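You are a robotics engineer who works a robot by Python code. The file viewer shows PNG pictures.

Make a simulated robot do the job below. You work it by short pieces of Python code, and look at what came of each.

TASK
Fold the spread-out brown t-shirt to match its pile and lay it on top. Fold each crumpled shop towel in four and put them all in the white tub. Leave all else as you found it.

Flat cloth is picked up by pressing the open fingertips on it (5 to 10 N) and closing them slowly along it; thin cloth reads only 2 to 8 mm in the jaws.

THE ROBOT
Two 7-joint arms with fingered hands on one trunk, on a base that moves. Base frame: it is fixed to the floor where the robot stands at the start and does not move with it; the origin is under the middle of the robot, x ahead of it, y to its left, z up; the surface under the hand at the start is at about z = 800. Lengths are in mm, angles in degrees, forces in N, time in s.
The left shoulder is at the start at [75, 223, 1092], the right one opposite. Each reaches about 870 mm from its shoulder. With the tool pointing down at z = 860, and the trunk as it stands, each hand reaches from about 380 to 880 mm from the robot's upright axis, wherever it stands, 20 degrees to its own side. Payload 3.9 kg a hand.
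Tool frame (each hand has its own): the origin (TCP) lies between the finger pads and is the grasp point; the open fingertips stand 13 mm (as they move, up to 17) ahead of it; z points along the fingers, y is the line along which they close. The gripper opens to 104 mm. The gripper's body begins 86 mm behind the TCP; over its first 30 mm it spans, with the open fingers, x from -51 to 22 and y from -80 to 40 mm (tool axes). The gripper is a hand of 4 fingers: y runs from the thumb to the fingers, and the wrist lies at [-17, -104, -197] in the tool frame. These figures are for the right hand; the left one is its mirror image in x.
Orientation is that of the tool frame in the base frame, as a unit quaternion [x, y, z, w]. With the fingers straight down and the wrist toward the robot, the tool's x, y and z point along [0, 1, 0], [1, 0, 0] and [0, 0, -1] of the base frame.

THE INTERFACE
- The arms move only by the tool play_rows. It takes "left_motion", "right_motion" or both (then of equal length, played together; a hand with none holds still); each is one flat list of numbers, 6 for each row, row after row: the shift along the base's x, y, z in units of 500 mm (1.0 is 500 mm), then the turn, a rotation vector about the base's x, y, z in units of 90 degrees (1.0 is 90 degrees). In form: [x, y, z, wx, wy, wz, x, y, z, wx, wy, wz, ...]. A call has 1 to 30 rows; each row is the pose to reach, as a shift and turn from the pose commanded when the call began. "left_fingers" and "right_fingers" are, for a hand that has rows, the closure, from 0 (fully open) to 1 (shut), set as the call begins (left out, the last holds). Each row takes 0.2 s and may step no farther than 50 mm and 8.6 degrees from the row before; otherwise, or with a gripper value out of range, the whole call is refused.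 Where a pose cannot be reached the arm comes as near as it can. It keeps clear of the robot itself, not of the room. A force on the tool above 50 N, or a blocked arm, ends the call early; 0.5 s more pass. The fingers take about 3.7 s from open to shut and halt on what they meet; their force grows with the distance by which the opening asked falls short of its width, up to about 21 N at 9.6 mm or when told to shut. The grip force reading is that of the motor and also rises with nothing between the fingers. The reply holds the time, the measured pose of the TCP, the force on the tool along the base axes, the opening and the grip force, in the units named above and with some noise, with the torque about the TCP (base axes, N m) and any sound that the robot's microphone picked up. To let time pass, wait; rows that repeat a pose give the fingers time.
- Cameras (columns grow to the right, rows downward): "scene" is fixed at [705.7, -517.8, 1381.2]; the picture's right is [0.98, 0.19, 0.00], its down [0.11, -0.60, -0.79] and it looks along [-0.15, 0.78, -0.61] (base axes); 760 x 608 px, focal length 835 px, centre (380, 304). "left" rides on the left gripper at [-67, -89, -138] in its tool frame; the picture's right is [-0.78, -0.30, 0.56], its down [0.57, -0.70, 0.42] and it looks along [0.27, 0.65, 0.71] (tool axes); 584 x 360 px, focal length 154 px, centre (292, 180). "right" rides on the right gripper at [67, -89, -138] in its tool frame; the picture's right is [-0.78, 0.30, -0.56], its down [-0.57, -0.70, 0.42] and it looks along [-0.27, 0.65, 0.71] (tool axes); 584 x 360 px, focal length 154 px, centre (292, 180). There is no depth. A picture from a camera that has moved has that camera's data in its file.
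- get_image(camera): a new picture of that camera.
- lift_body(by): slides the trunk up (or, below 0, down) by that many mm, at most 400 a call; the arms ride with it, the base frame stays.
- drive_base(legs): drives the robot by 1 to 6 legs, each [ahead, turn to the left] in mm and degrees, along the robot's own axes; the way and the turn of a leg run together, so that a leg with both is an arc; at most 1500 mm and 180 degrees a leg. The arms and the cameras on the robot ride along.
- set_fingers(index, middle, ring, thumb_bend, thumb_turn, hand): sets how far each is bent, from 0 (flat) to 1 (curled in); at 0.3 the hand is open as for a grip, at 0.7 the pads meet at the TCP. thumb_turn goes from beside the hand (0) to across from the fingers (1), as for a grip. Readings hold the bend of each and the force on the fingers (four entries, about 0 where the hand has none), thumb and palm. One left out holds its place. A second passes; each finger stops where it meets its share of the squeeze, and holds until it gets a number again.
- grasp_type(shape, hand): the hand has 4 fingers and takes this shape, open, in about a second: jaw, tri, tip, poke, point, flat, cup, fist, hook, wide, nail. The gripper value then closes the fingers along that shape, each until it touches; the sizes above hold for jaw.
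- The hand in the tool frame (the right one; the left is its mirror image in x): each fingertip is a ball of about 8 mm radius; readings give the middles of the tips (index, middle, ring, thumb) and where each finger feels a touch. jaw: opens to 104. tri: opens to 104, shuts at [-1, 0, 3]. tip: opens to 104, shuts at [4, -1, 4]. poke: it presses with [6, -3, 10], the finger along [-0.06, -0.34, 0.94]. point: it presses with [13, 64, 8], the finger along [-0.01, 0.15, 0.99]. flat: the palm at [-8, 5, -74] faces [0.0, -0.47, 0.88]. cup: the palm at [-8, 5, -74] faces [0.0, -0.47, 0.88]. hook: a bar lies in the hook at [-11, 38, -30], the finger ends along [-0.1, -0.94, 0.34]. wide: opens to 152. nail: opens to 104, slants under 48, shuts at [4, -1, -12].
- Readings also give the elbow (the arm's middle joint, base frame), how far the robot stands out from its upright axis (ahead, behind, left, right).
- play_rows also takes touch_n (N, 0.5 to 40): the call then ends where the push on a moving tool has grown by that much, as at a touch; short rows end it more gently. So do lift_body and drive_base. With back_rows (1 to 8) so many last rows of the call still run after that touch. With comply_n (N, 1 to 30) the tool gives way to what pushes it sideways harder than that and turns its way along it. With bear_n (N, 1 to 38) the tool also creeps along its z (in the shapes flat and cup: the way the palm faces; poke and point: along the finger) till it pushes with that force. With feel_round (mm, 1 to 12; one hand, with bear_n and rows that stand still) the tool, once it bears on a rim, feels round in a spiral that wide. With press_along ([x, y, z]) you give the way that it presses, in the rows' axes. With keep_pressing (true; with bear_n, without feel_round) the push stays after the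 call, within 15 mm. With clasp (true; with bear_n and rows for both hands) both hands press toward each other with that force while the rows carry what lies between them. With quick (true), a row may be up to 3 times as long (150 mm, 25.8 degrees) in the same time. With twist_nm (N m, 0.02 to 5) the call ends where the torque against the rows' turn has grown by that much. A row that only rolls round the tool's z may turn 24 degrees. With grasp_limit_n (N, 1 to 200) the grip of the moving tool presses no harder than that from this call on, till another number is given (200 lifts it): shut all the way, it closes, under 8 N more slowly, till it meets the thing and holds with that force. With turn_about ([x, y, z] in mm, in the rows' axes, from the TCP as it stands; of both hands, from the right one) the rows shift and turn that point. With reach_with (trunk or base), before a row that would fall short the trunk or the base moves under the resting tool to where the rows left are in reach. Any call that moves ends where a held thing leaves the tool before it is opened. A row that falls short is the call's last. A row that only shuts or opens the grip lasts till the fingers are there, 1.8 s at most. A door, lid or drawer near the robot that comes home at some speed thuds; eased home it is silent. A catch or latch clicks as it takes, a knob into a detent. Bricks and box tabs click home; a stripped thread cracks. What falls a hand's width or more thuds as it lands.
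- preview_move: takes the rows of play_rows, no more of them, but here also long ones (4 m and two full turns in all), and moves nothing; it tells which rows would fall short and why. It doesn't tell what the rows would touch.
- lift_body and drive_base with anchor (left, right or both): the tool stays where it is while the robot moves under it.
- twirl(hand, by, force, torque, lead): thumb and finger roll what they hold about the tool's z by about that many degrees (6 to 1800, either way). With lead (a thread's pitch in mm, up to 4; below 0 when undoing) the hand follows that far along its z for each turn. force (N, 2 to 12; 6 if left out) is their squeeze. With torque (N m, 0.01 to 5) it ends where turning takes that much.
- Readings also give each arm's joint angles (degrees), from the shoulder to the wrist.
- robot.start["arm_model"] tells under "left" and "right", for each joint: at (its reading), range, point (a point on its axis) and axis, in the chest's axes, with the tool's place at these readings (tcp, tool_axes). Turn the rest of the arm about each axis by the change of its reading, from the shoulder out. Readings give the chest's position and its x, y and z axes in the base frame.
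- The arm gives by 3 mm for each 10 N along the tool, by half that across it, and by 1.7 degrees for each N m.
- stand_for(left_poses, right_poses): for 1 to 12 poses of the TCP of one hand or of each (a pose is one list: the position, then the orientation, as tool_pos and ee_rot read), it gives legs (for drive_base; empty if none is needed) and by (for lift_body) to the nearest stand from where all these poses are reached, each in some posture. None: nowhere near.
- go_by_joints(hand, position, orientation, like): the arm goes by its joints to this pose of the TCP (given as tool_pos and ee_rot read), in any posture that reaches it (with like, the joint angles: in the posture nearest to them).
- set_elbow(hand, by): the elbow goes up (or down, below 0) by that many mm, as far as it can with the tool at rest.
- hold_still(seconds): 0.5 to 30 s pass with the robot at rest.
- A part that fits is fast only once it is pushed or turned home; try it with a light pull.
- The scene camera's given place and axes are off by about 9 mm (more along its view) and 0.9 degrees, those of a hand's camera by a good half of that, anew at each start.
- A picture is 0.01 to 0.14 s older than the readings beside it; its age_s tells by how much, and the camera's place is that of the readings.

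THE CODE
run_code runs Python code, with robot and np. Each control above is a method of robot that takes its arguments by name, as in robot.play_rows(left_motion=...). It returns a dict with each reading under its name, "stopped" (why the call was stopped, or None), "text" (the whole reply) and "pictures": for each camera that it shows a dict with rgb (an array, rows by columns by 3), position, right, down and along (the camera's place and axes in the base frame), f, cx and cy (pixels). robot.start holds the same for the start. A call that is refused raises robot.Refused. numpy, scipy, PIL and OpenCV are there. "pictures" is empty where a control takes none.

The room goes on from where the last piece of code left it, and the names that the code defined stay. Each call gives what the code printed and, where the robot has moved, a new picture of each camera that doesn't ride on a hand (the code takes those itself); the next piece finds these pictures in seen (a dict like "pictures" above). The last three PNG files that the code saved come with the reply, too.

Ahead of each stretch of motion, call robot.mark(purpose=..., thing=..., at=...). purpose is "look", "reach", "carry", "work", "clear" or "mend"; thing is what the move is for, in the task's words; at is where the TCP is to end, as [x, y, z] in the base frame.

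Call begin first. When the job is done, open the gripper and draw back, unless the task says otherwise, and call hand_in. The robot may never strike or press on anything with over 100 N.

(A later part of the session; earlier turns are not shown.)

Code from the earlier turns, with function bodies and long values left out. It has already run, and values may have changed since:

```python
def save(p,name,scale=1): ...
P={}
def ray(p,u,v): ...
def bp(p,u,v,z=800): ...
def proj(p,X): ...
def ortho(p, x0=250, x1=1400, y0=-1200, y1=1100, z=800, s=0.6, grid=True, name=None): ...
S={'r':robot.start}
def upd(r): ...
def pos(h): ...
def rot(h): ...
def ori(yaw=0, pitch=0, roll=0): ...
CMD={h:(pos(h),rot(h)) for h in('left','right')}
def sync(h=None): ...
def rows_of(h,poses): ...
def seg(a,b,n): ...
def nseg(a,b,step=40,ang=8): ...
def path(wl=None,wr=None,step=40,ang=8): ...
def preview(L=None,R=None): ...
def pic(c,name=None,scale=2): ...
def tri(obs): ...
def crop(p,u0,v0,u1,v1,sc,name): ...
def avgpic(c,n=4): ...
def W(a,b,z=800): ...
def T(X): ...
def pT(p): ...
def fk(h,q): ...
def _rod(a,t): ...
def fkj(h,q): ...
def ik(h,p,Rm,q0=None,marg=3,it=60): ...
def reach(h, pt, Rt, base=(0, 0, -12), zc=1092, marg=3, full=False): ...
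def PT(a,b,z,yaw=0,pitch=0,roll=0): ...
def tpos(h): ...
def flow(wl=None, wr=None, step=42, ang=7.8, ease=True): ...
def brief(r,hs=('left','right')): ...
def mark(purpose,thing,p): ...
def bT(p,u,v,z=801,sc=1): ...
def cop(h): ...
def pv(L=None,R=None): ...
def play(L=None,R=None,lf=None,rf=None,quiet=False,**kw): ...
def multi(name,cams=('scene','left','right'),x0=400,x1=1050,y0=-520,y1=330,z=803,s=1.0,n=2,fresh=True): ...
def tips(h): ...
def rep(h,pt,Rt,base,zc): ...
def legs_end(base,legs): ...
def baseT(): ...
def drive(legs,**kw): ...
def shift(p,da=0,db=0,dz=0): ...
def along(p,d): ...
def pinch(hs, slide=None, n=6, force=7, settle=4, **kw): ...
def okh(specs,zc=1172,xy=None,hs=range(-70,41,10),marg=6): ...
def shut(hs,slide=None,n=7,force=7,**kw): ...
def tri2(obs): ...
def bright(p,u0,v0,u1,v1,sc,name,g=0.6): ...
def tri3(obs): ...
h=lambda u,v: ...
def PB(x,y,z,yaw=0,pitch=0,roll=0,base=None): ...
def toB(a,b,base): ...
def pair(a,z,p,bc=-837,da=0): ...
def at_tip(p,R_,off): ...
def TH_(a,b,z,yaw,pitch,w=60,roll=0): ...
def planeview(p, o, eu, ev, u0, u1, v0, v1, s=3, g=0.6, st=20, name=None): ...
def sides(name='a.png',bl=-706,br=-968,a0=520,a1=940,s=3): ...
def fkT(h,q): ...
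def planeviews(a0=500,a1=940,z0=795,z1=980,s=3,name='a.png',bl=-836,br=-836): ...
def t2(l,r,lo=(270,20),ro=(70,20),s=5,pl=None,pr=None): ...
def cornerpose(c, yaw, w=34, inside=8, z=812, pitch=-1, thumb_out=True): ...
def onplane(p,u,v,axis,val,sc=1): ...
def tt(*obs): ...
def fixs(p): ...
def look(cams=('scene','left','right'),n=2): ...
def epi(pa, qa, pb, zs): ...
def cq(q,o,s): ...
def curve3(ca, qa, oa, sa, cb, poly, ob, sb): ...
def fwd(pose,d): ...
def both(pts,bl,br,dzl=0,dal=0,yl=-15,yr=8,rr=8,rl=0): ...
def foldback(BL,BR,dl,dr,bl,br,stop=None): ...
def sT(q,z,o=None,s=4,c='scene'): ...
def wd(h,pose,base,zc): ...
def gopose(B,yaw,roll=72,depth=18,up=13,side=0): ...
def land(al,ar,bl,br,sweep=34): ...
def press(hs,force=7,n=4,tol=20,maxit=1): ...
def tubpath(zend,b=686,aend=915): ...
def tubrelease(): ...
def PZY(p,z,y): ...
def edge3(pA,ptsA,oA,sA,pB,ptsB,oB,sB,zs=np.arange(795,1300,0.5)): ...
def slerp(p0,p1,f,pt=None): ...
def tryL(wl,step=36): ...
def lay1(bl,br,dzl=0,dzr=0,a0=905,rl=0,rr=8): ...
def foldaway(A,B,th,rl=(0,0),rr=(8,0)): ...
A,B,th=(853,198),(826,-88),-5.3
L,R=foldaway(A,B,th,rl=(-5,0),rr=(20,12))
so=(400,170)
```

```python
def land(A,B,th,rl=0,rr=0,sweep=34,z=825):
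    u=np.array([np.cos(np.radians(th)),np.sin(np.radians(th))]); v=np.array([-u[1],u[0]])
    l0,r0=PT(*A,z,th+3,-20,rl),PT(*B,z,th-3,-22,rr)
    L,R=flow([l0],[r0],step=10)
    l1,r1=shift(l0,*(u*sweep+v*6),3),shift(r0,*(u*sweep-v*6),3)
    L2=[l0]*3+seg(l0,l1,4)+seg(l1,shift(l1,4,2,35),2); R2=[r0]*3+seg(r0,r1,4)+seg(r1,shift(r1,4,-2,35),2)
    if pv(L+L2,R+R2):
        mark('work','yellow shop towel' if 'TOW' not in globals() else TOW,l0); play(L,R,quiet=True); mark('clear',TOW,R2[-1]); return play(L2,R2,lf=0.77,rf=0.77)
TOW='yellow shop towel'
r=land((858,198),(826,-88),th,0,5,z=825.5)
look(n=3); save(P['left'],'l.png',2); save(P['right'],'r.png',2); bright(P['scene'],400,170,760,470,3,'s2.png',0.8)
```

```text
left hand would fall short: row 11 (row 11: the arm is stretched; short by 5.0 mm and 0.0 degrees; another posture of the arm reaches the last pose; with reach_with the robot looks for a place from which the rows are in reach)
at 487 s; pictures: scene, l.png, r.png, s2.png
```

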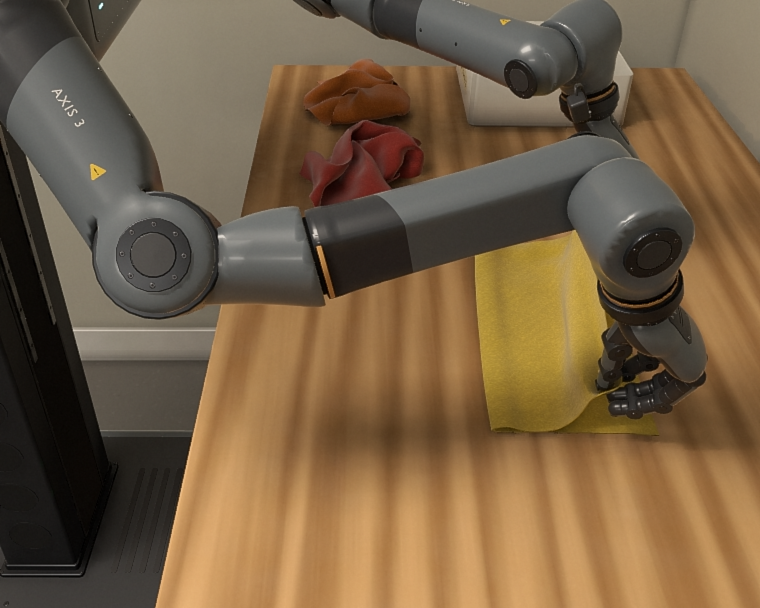

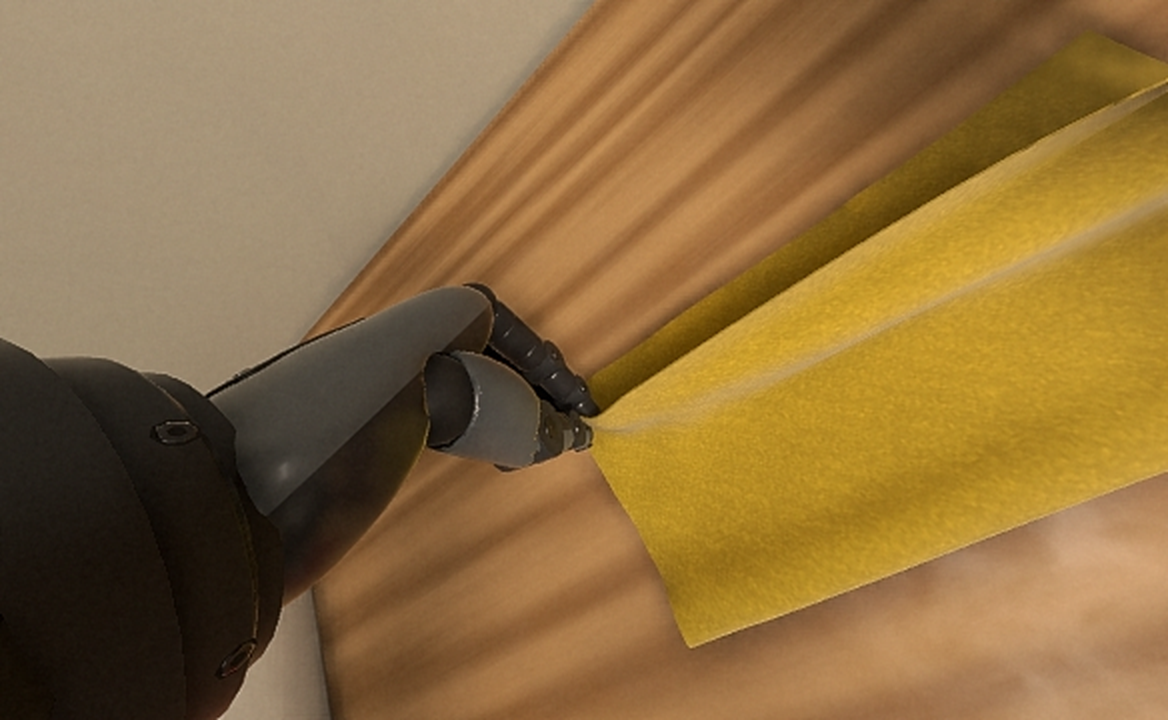

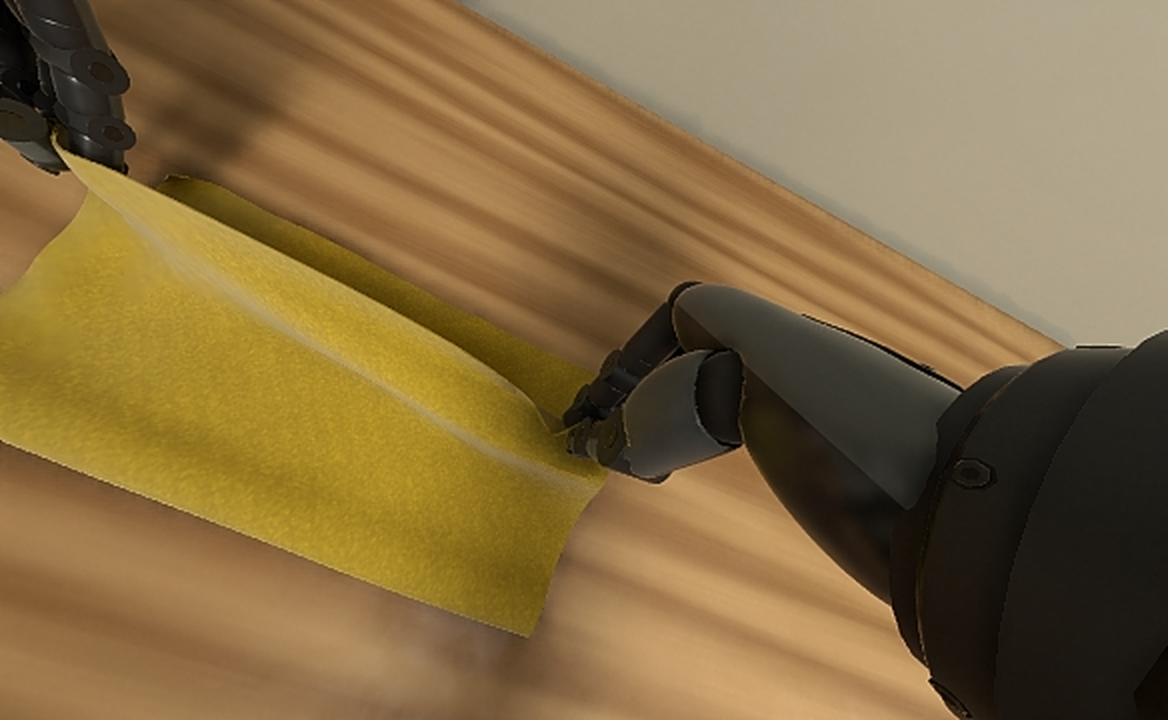

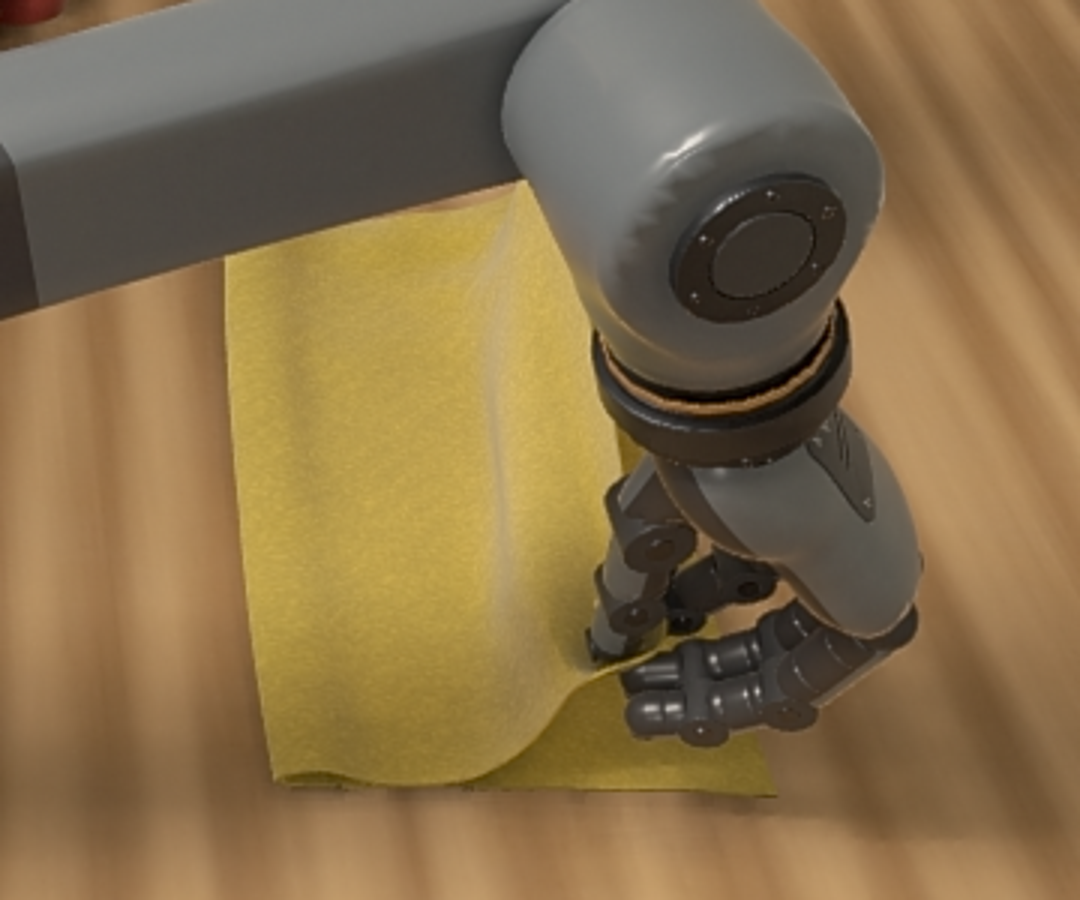

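```python
def land(A,B,th,rl=0,rr=0,sweep=34,z=825):
    u=np.array([np.cos(np.radians(th)),np.sin(np.radians(th))]); v=np.array([-u[1],u[0]])
    l0,r0=PT(*A,z,th+3,-20,rl),PT(*B,z,th-3,-22,rr)
    L,R=flow([l0],[r0],step=10)
    l1,r1=PT(*(np.array(A)+u*sweep+v*6),z+2,th+1,-14,rl),shift(r0,*(u*sweep-v*6),3)
    l2=PT(*(np.array(A)+u*(sweep+4)+v*8),z+38,th-4,-10,rl)
    L2=[l0]*3+seg(l0,l1,4)+seg(l1,l2,2); R2=[r0]*3+seg(r0,r1,4)+seg(r1,shift(r1,4,-2,35),2)
    if pv(L+L2,R+R2):
        mark('work',TOW,l0); play(L,R,quiet=True); mark('clear',TOW,R2[-1]); return play(L2,R2,lf=0.77,rf=0.77)
r=land((858,198),(826,-88),th,0,5,z=825.5)
look(n=3); save(P['left'],'l.png',2); save(P['right'],'r.png',2); bright(P['scene'],400,170,760,470,3,'s2.png',0.8)
```

```text
every row is in reach
t=491.5 stopped=None
  left: T=[896.1 202.9 862.9] F=[-0.2, 0.1, -0.5] w=24.5 gf=0.1 ff=[0.0, 0.0, 0.1, 0.0, 0.1, 0.1] elbowT=[ 536.  421. 1090.]
  right: T=[862.8 -98.8 863.6] F=[-0.2, 0.1, -0.8] w=24.2 gf=0.0 ff=[0.0, 0.0, 0.0, 0.0, 0.0, 0.1] elbowT=[ 484. -112. 1064.]
at 491 s; pictures: scene, l.png, r.png, s2.png
```

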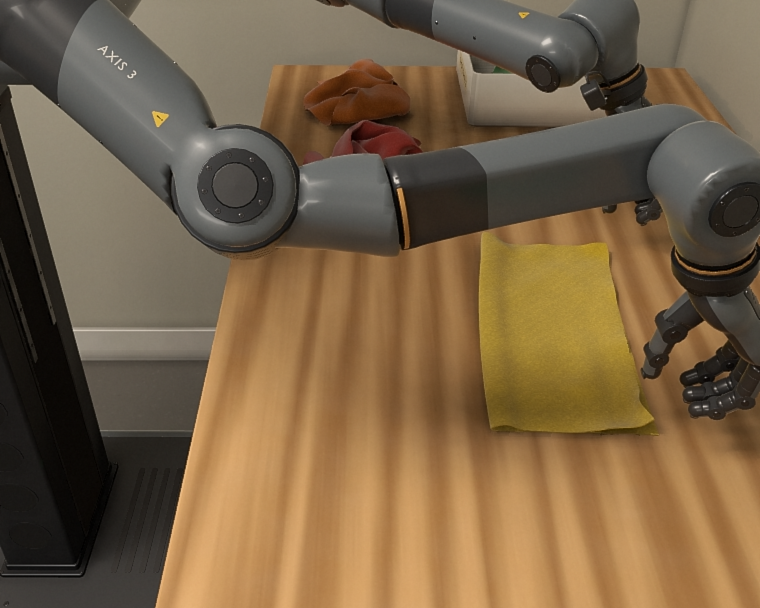

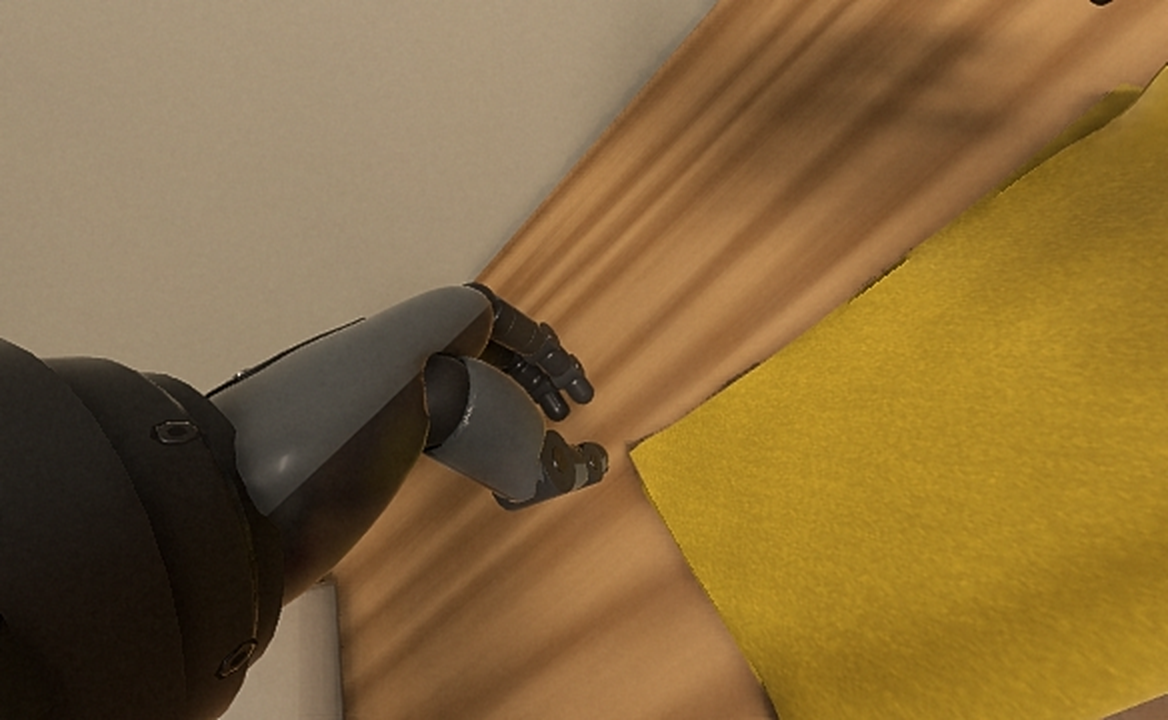

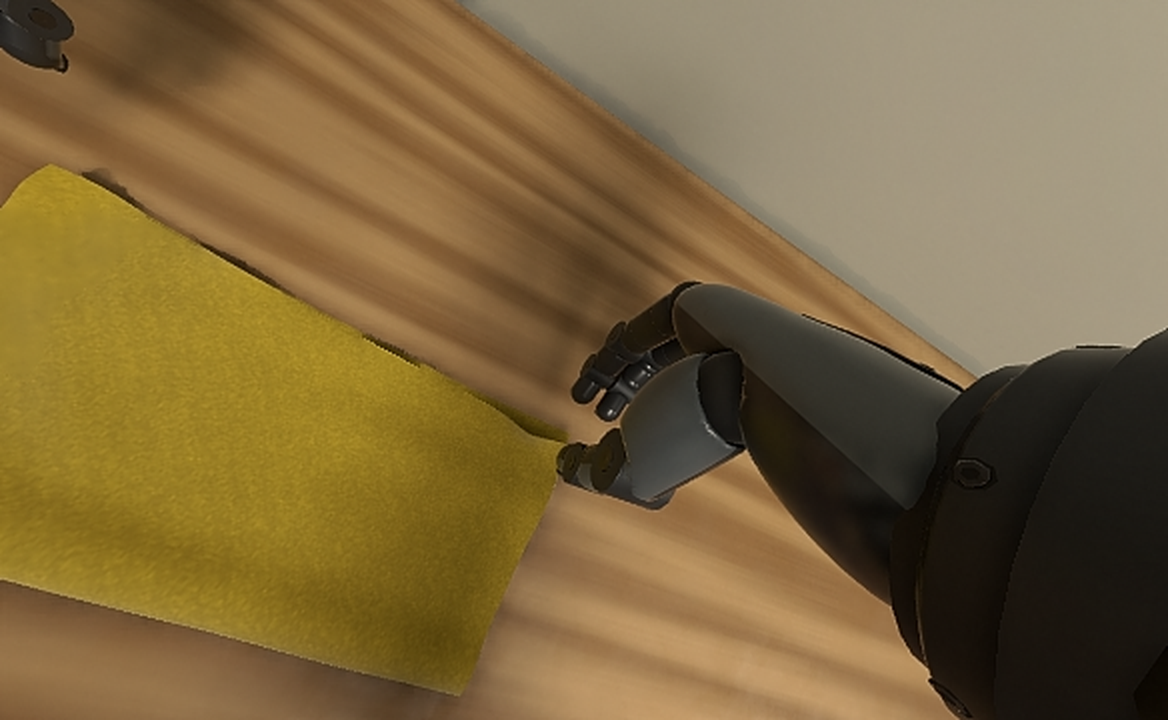

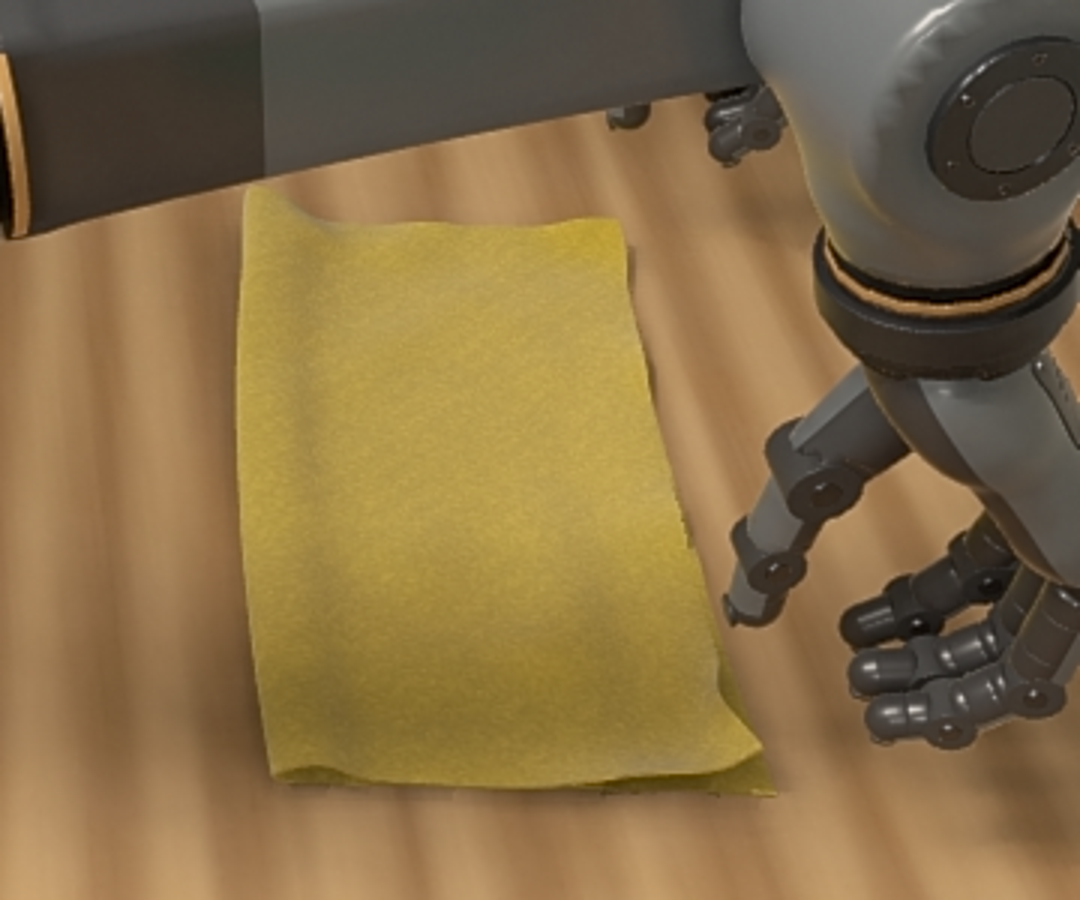

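```python
so=(400,170)
FR,fR,FL,fL=sT((777,797),802,so,3),sT((273,782),804,so,3),sT((624,220),807,so,3),sT((250,190),812,so,3)
print(FR,fR,FL,fL, sT((330,224),805,so,3), sT((520,225),805,so,3),sT((480,790),803,so,3), bT(P['left'],629,450,806,2),bT(P['left'],740,640,805,2),bT(P['right'],460,696,805,2),bT(P['right'],520,560,805,2))
c=(801,51); yw=-94.5
G2=PT(*c,817,yw,1.3)
WL=[PT(850,140,885,-50,-4),PT(808,62,862,-88,0),PT(*c,835,yw,1.3),G2]
r0=CMD['right']; r1=PT(700,-190,985,10,15,10)
WR=[slerp(r0,r1,0.35,(815,-150,920)),slerp(r0,r1,0.75,(745,-182,965)),slerp(r0,r1,0.93),r1]
L,R=flow(WL,WR,step=30); print(len(L)); pv(L,R)
```

```text
[ 850. -113.  802.] [ 693. -105.  804.] [875. 205. 807.] [722. 223. 812.] [754. 207. 805.] [832. 205. 805.] [ 757. -109.  803.] [882.9 205.8 806. ] [773.9 216.8 805. ] [ 697.4 -104.9  805. ] [ 771.2 -108.5  805. ]
13
left hand would fall short: row 12, 13 (row 12: the arm is stretched; short by 5.0 mm and 1.0 degrees; the last pose is in reach with the trunk moved by -50.0 mm; with reach_with the robot looks for a place from which the rows are in reach)
at 491 s; pictures: scene
```

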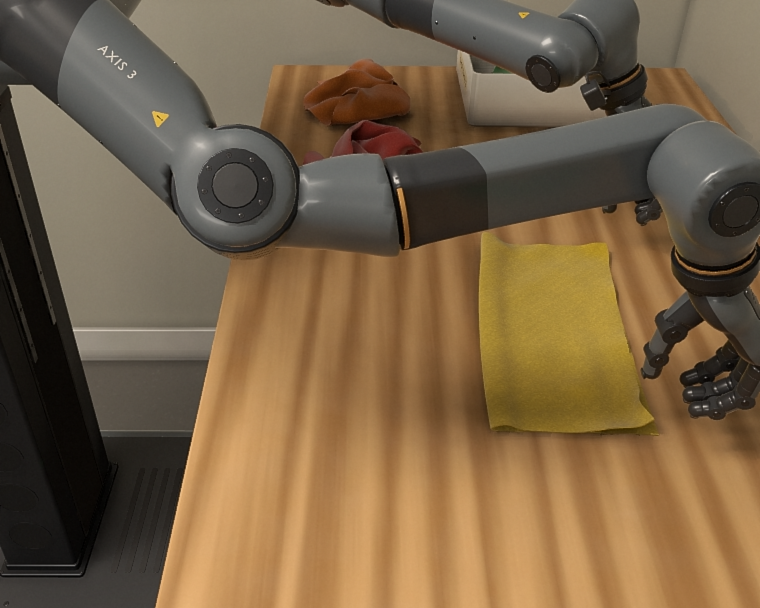

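```python
print(wd('left',G2,baseT(),S['r']['chest position'][2]) if True else 0, baseT())
c=(794,51); yw=-94; ro=2
G2=PT(*c,817,yw,1.3,ro)
print(wd('left',G2,baseT(),S['r']['chest position'][2]))
WL=[PT(845,140,885,-50,-4),PT(801,62,862,-88,0,ro),PT(*c,835,yw,1.3,ro),G2]
L,R=flow(WL,WR,step=30); print(len(L)); pv(L+[shift(G2,0,0,-8)],R+[R[-1]])
```

```text
663 (np.float64(197.16047620526777), np.float64(232.07952650441186), -0.3000000000000007)
650
13
every row is in reach
at 491 s; pictures: scene
```

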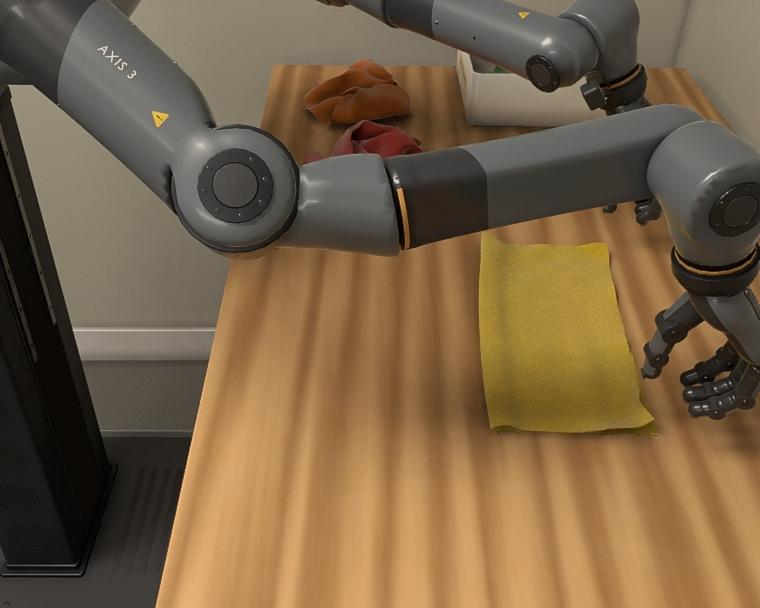

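```python
mark('reach',TOW,G2)
r=play(L,R,lf=0.32,rf=0.68)
mark('work',TOW,G2)
press(['left'],8)
look(('scene','left'),n=2); bright(P['scene'],400,170,760,470,3,'s2.png',0.8); save(P['left'],'l.png',2)
```

```text
t=494.6 stopped=None
  left: T=[793.8  50.9 816.3] F=[0.0, 0.1, -0.8] w=69.4 gf=0.0 ff=[0.1, 0.0, 0.0, 0.1, 0.1, 0.0] elbowT=[ 531.  342. 1120.]
  right: T=[ 699.5 -190.4  985.5] F=[-0.2, -0.7, -0.3] w=32.5 gf=0.0 ff=[0.0, 0.0, 0.1, 0.0, 0.0, 0.2] elbowT=[ 247. -177.  999.]
t=495.6 stopped=None
  left: T=[793.9  50.  811.1] F=[0.1, 0.9, 9.2] w=69.5 gf=0.1 ff=[0.0, 0.0, 0.1, 0.1, 0.0, 0.1] elbowT=[ 525.  320. 1130.]
{'left': array([ 1., -6.])}
at 496 s; pictures: scene, s2.png, l.png
```

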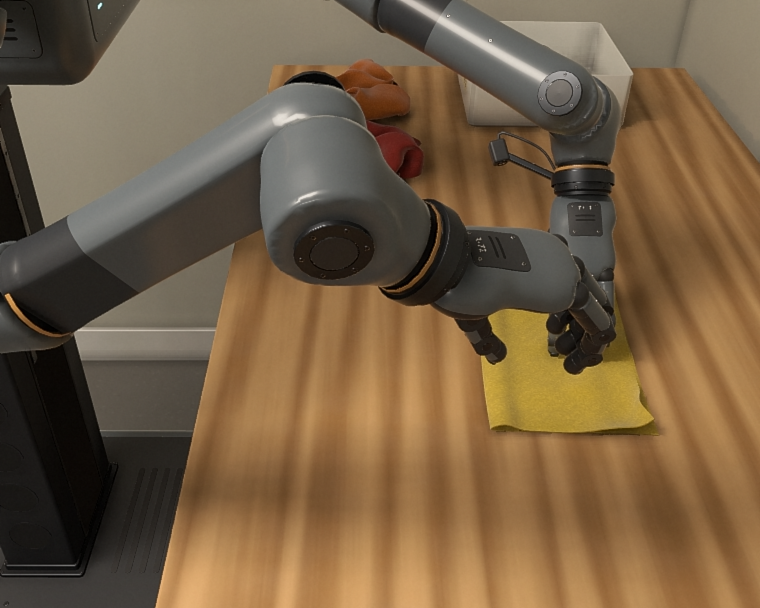

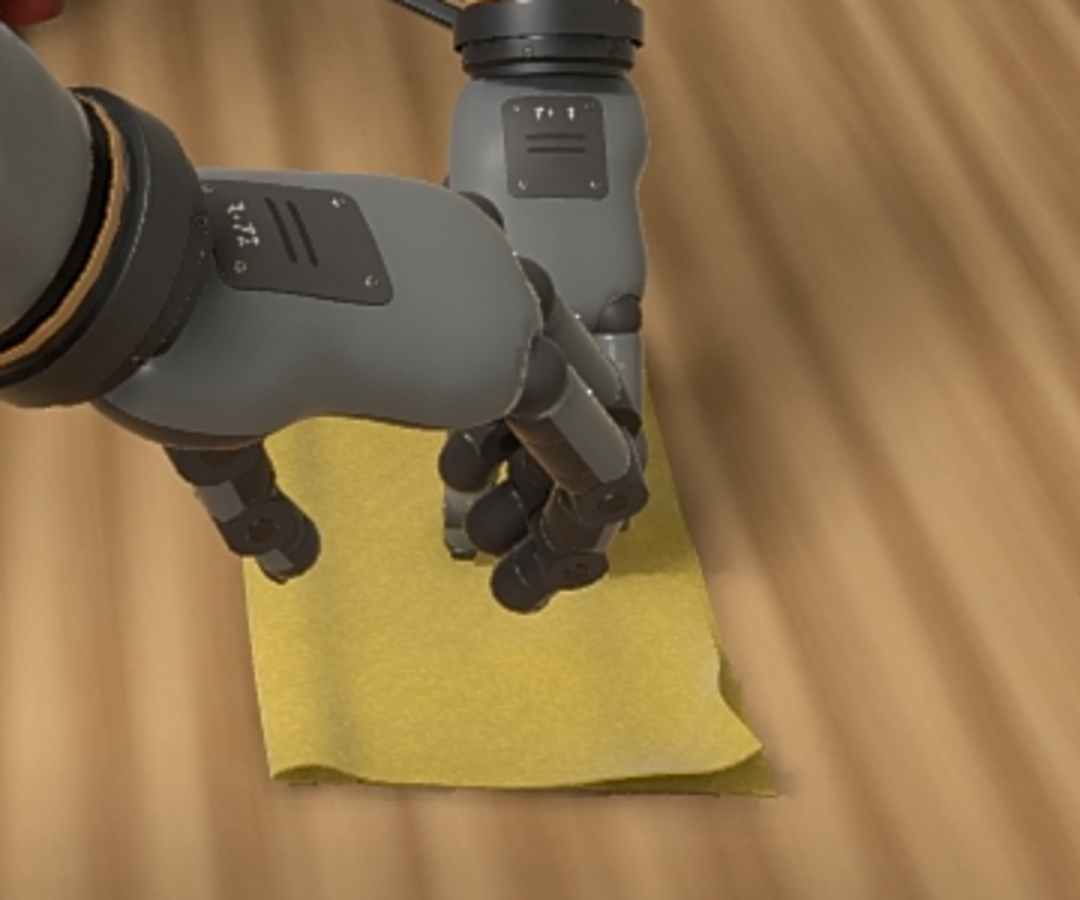

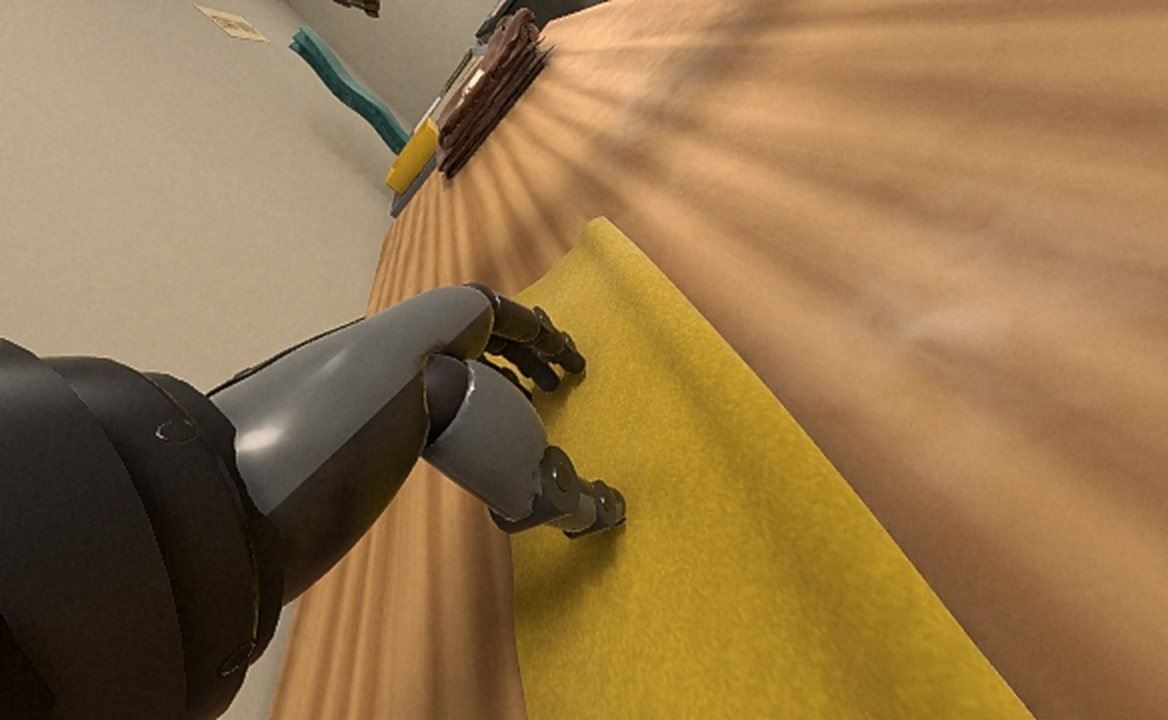

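```python
shut(['left'],n=12,force=7)
a,b,z=T(CMD['left'][0])
up=PT(a-3,b+4,978,yw+2,1.3,1)
L,_=flow([PT(a,b,860,yw,1.3,ro),up],None,step=24)
if pv(L,None):
    mark('work',TOW,up); r=play(L,None)
    look(n=2); bright(P['scene'],400,100,760,470,3,'s2.png',0.8); save(P['left'],'l.png',2); save(P['right'],'r.png',2)
```

```text
t=498.9 stopped=None
  left: T=[792.7  48.4 812.9] F=[0.7, -1.4, 6.6] w=2.1 gf=14.0 ff=[0.0, 0.0, 0.0, 0.0, 0.0, 0.1] elbowT=[ 527.  329. 1125.]
{'left': array([-14.,  27.])}
every row is in reach
t=502.1 stopped=None
  left: T=[789.7  54.9 976.8] F=[0.0, 0.5, -0.7] w=0.0 gf=21.8 ff=[0.0, 0.1, 0.1, 0.1, 0.0, 0.1] elbowT=[ 576.  410. 1267.]
at 503 s; pictures: scene, s2.png, l.png, r.png
```

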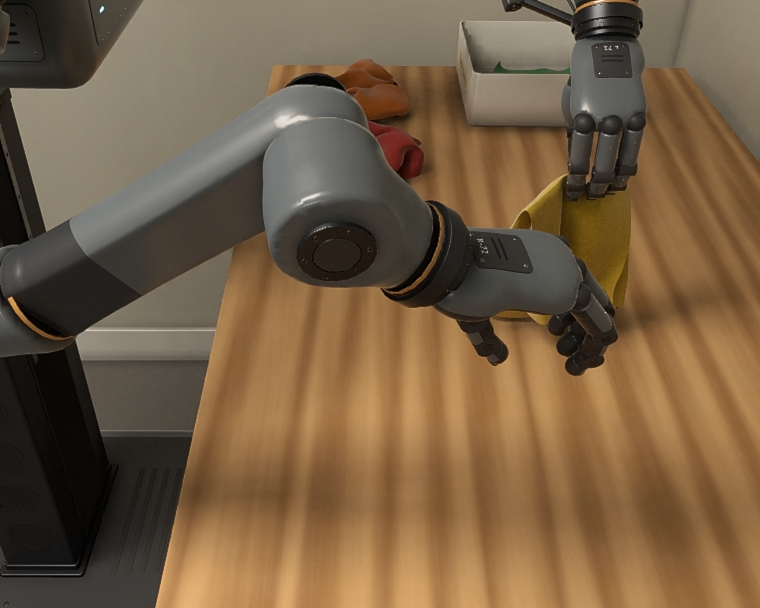

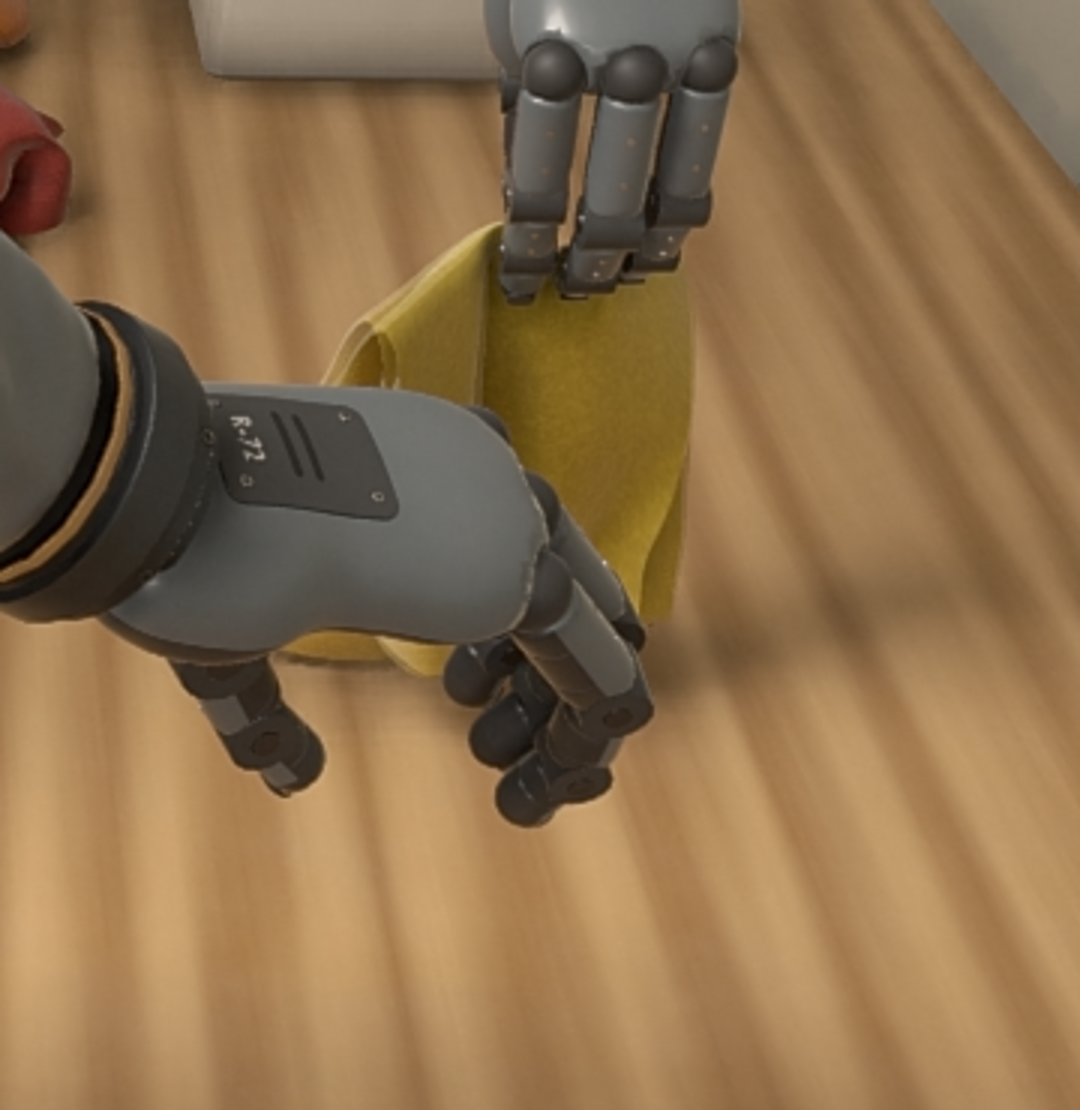

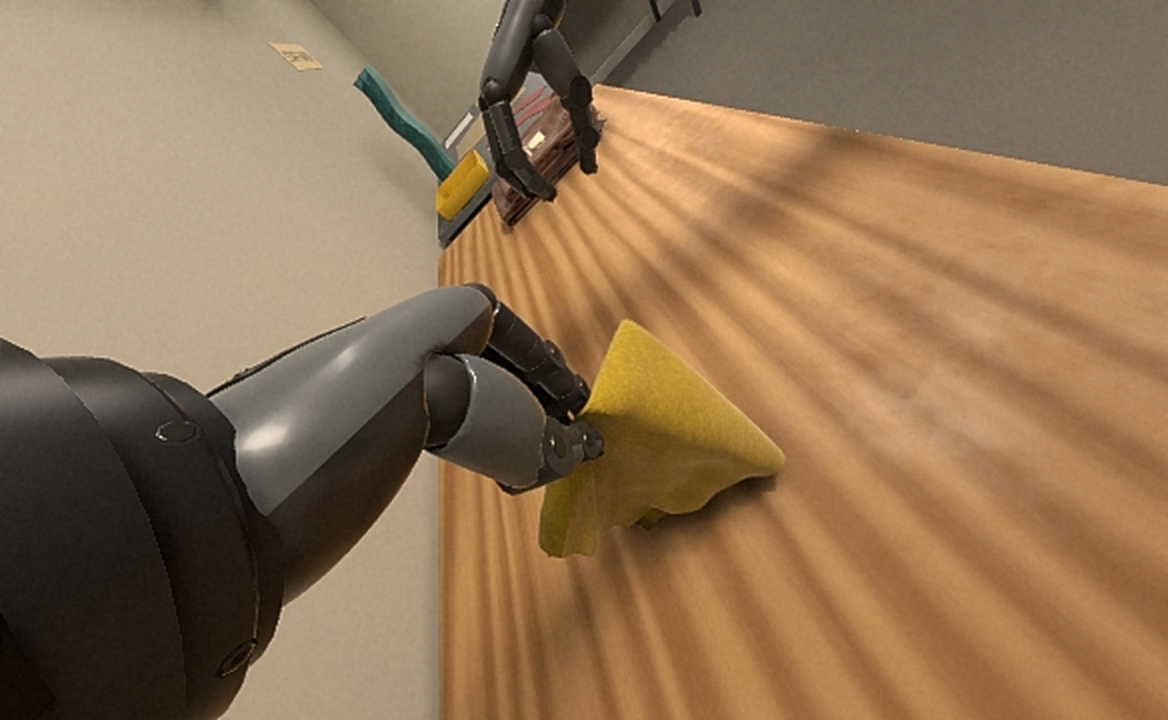

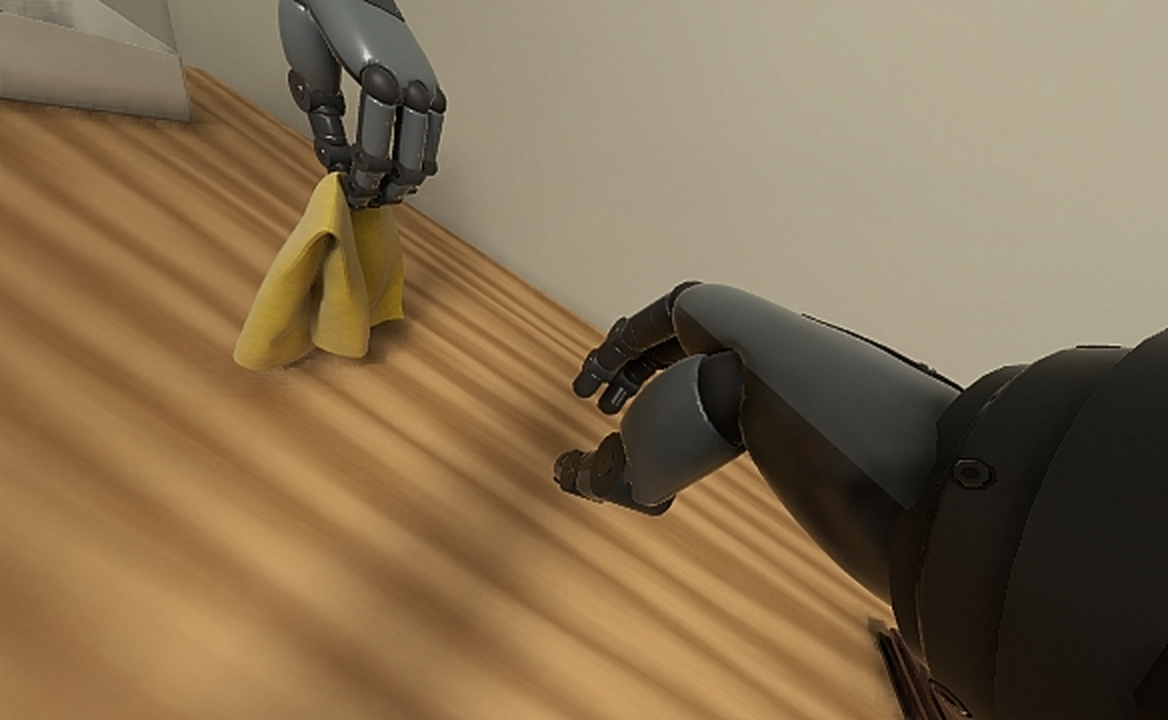

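```python
look(n=4)
bright(P['right'],100,60,230,200,8,'r.png',0.7); bright(P['left'],250,145,410,295,7,'l.png',0.7); bright(P['scene'],480,150,660,340,6,'s2.png',0.7)
print(S['r']['left_fingertips'],S['r']['left_bend'])
```

```text
[[-7.1, 4.6, 4.0], [11.3, 2.3, 5.4], [29.0, 0.4, 0.9], [-1.2, -10.8, 2.2]] [0.7, 0.71, 0.72, 0.68, 1.0]
at 504 s; pictures: r.png, l.png, s2.png
```

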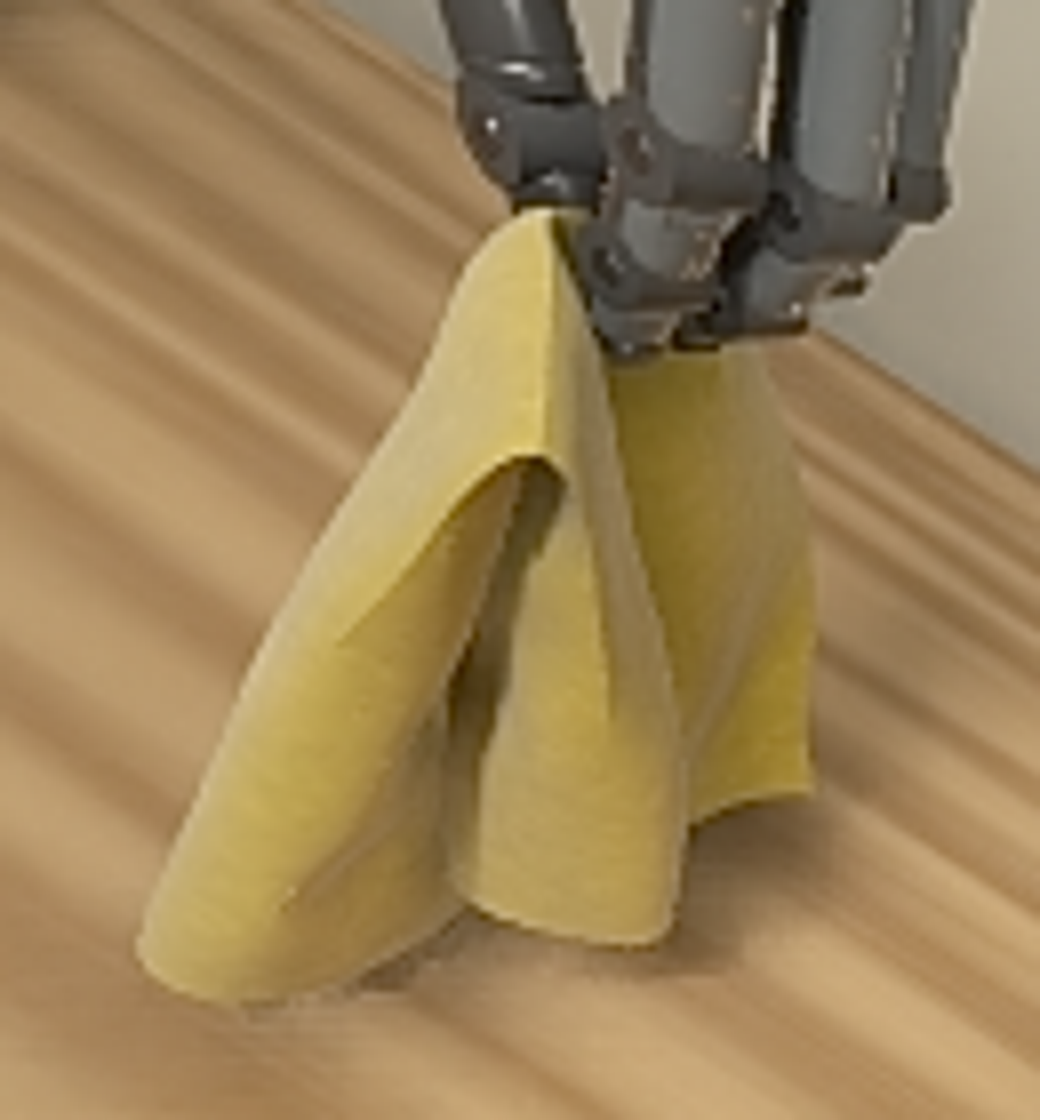

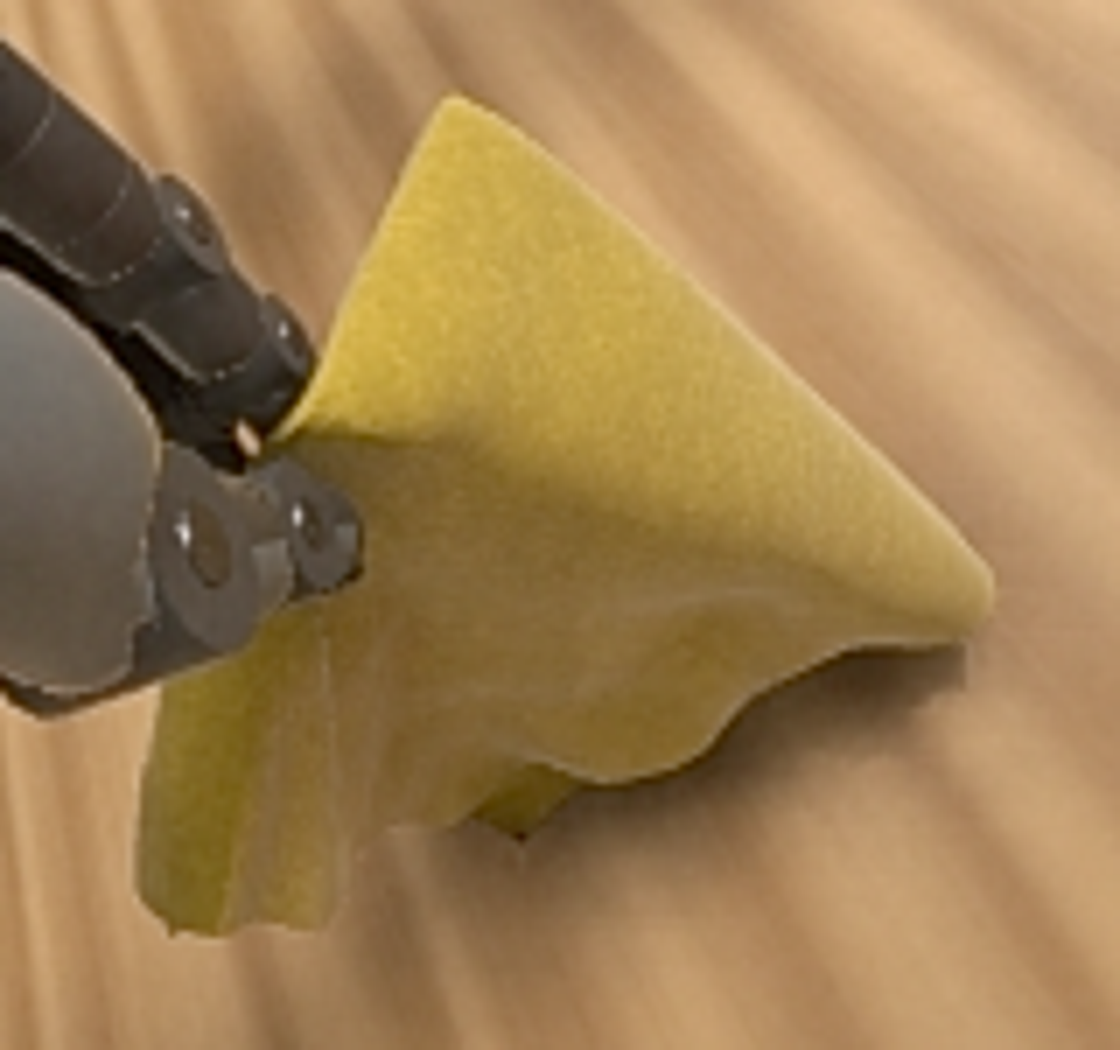

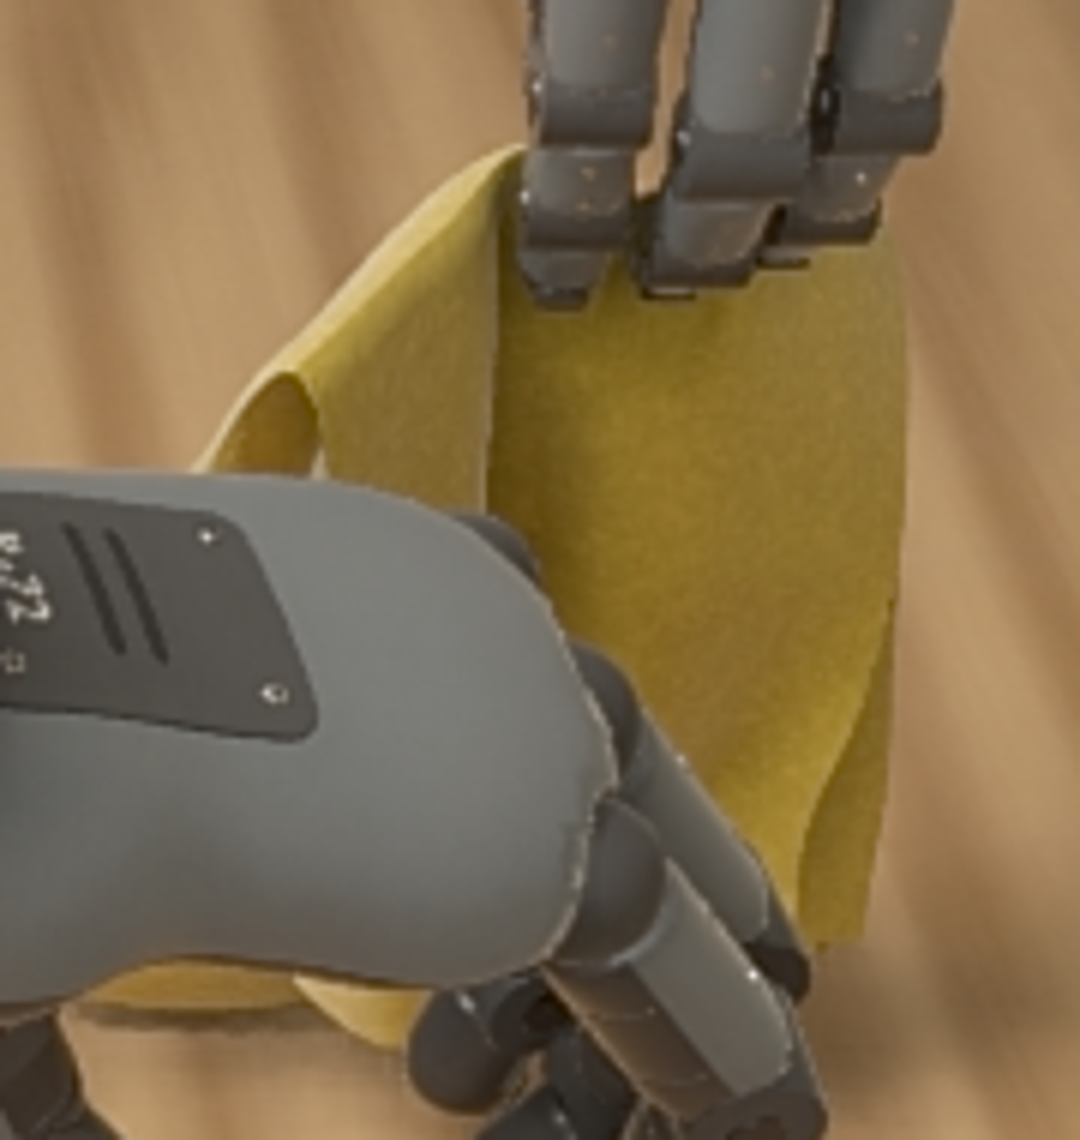

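```python
print([l for l in S['r']['text'].split('\n') if 'allow' in l])
up=PT(790,130,1165,-92,6,0)
L,_=flow([up],None,step=30)
if pv(L,None):
    mark('mend',TOW,up); r=play(L,None)
    look(n=3); bright(P['scene'],440,0,760,360,3,'s2.png',0.8); save(P['left'],'l.png',2); save(P['right'],'r.png',2)
```

```text
["left joints allow a turn about the tool's z of: [20.0, -40.0]"]
every row is in reach
t=505.7 stopped=None
  left: T=[ 790.2  129.9 1164.7] F=[0.0, 0.3, -1.5] w=0.0 gf=20.9 ff=[0.0, 0.0, 0.0, 0.1, 0.0, 0.0] elbowT=[ 554.  492. 1354.]
at 507 s; pictures: scene, s2.png, l.png, r.png
```

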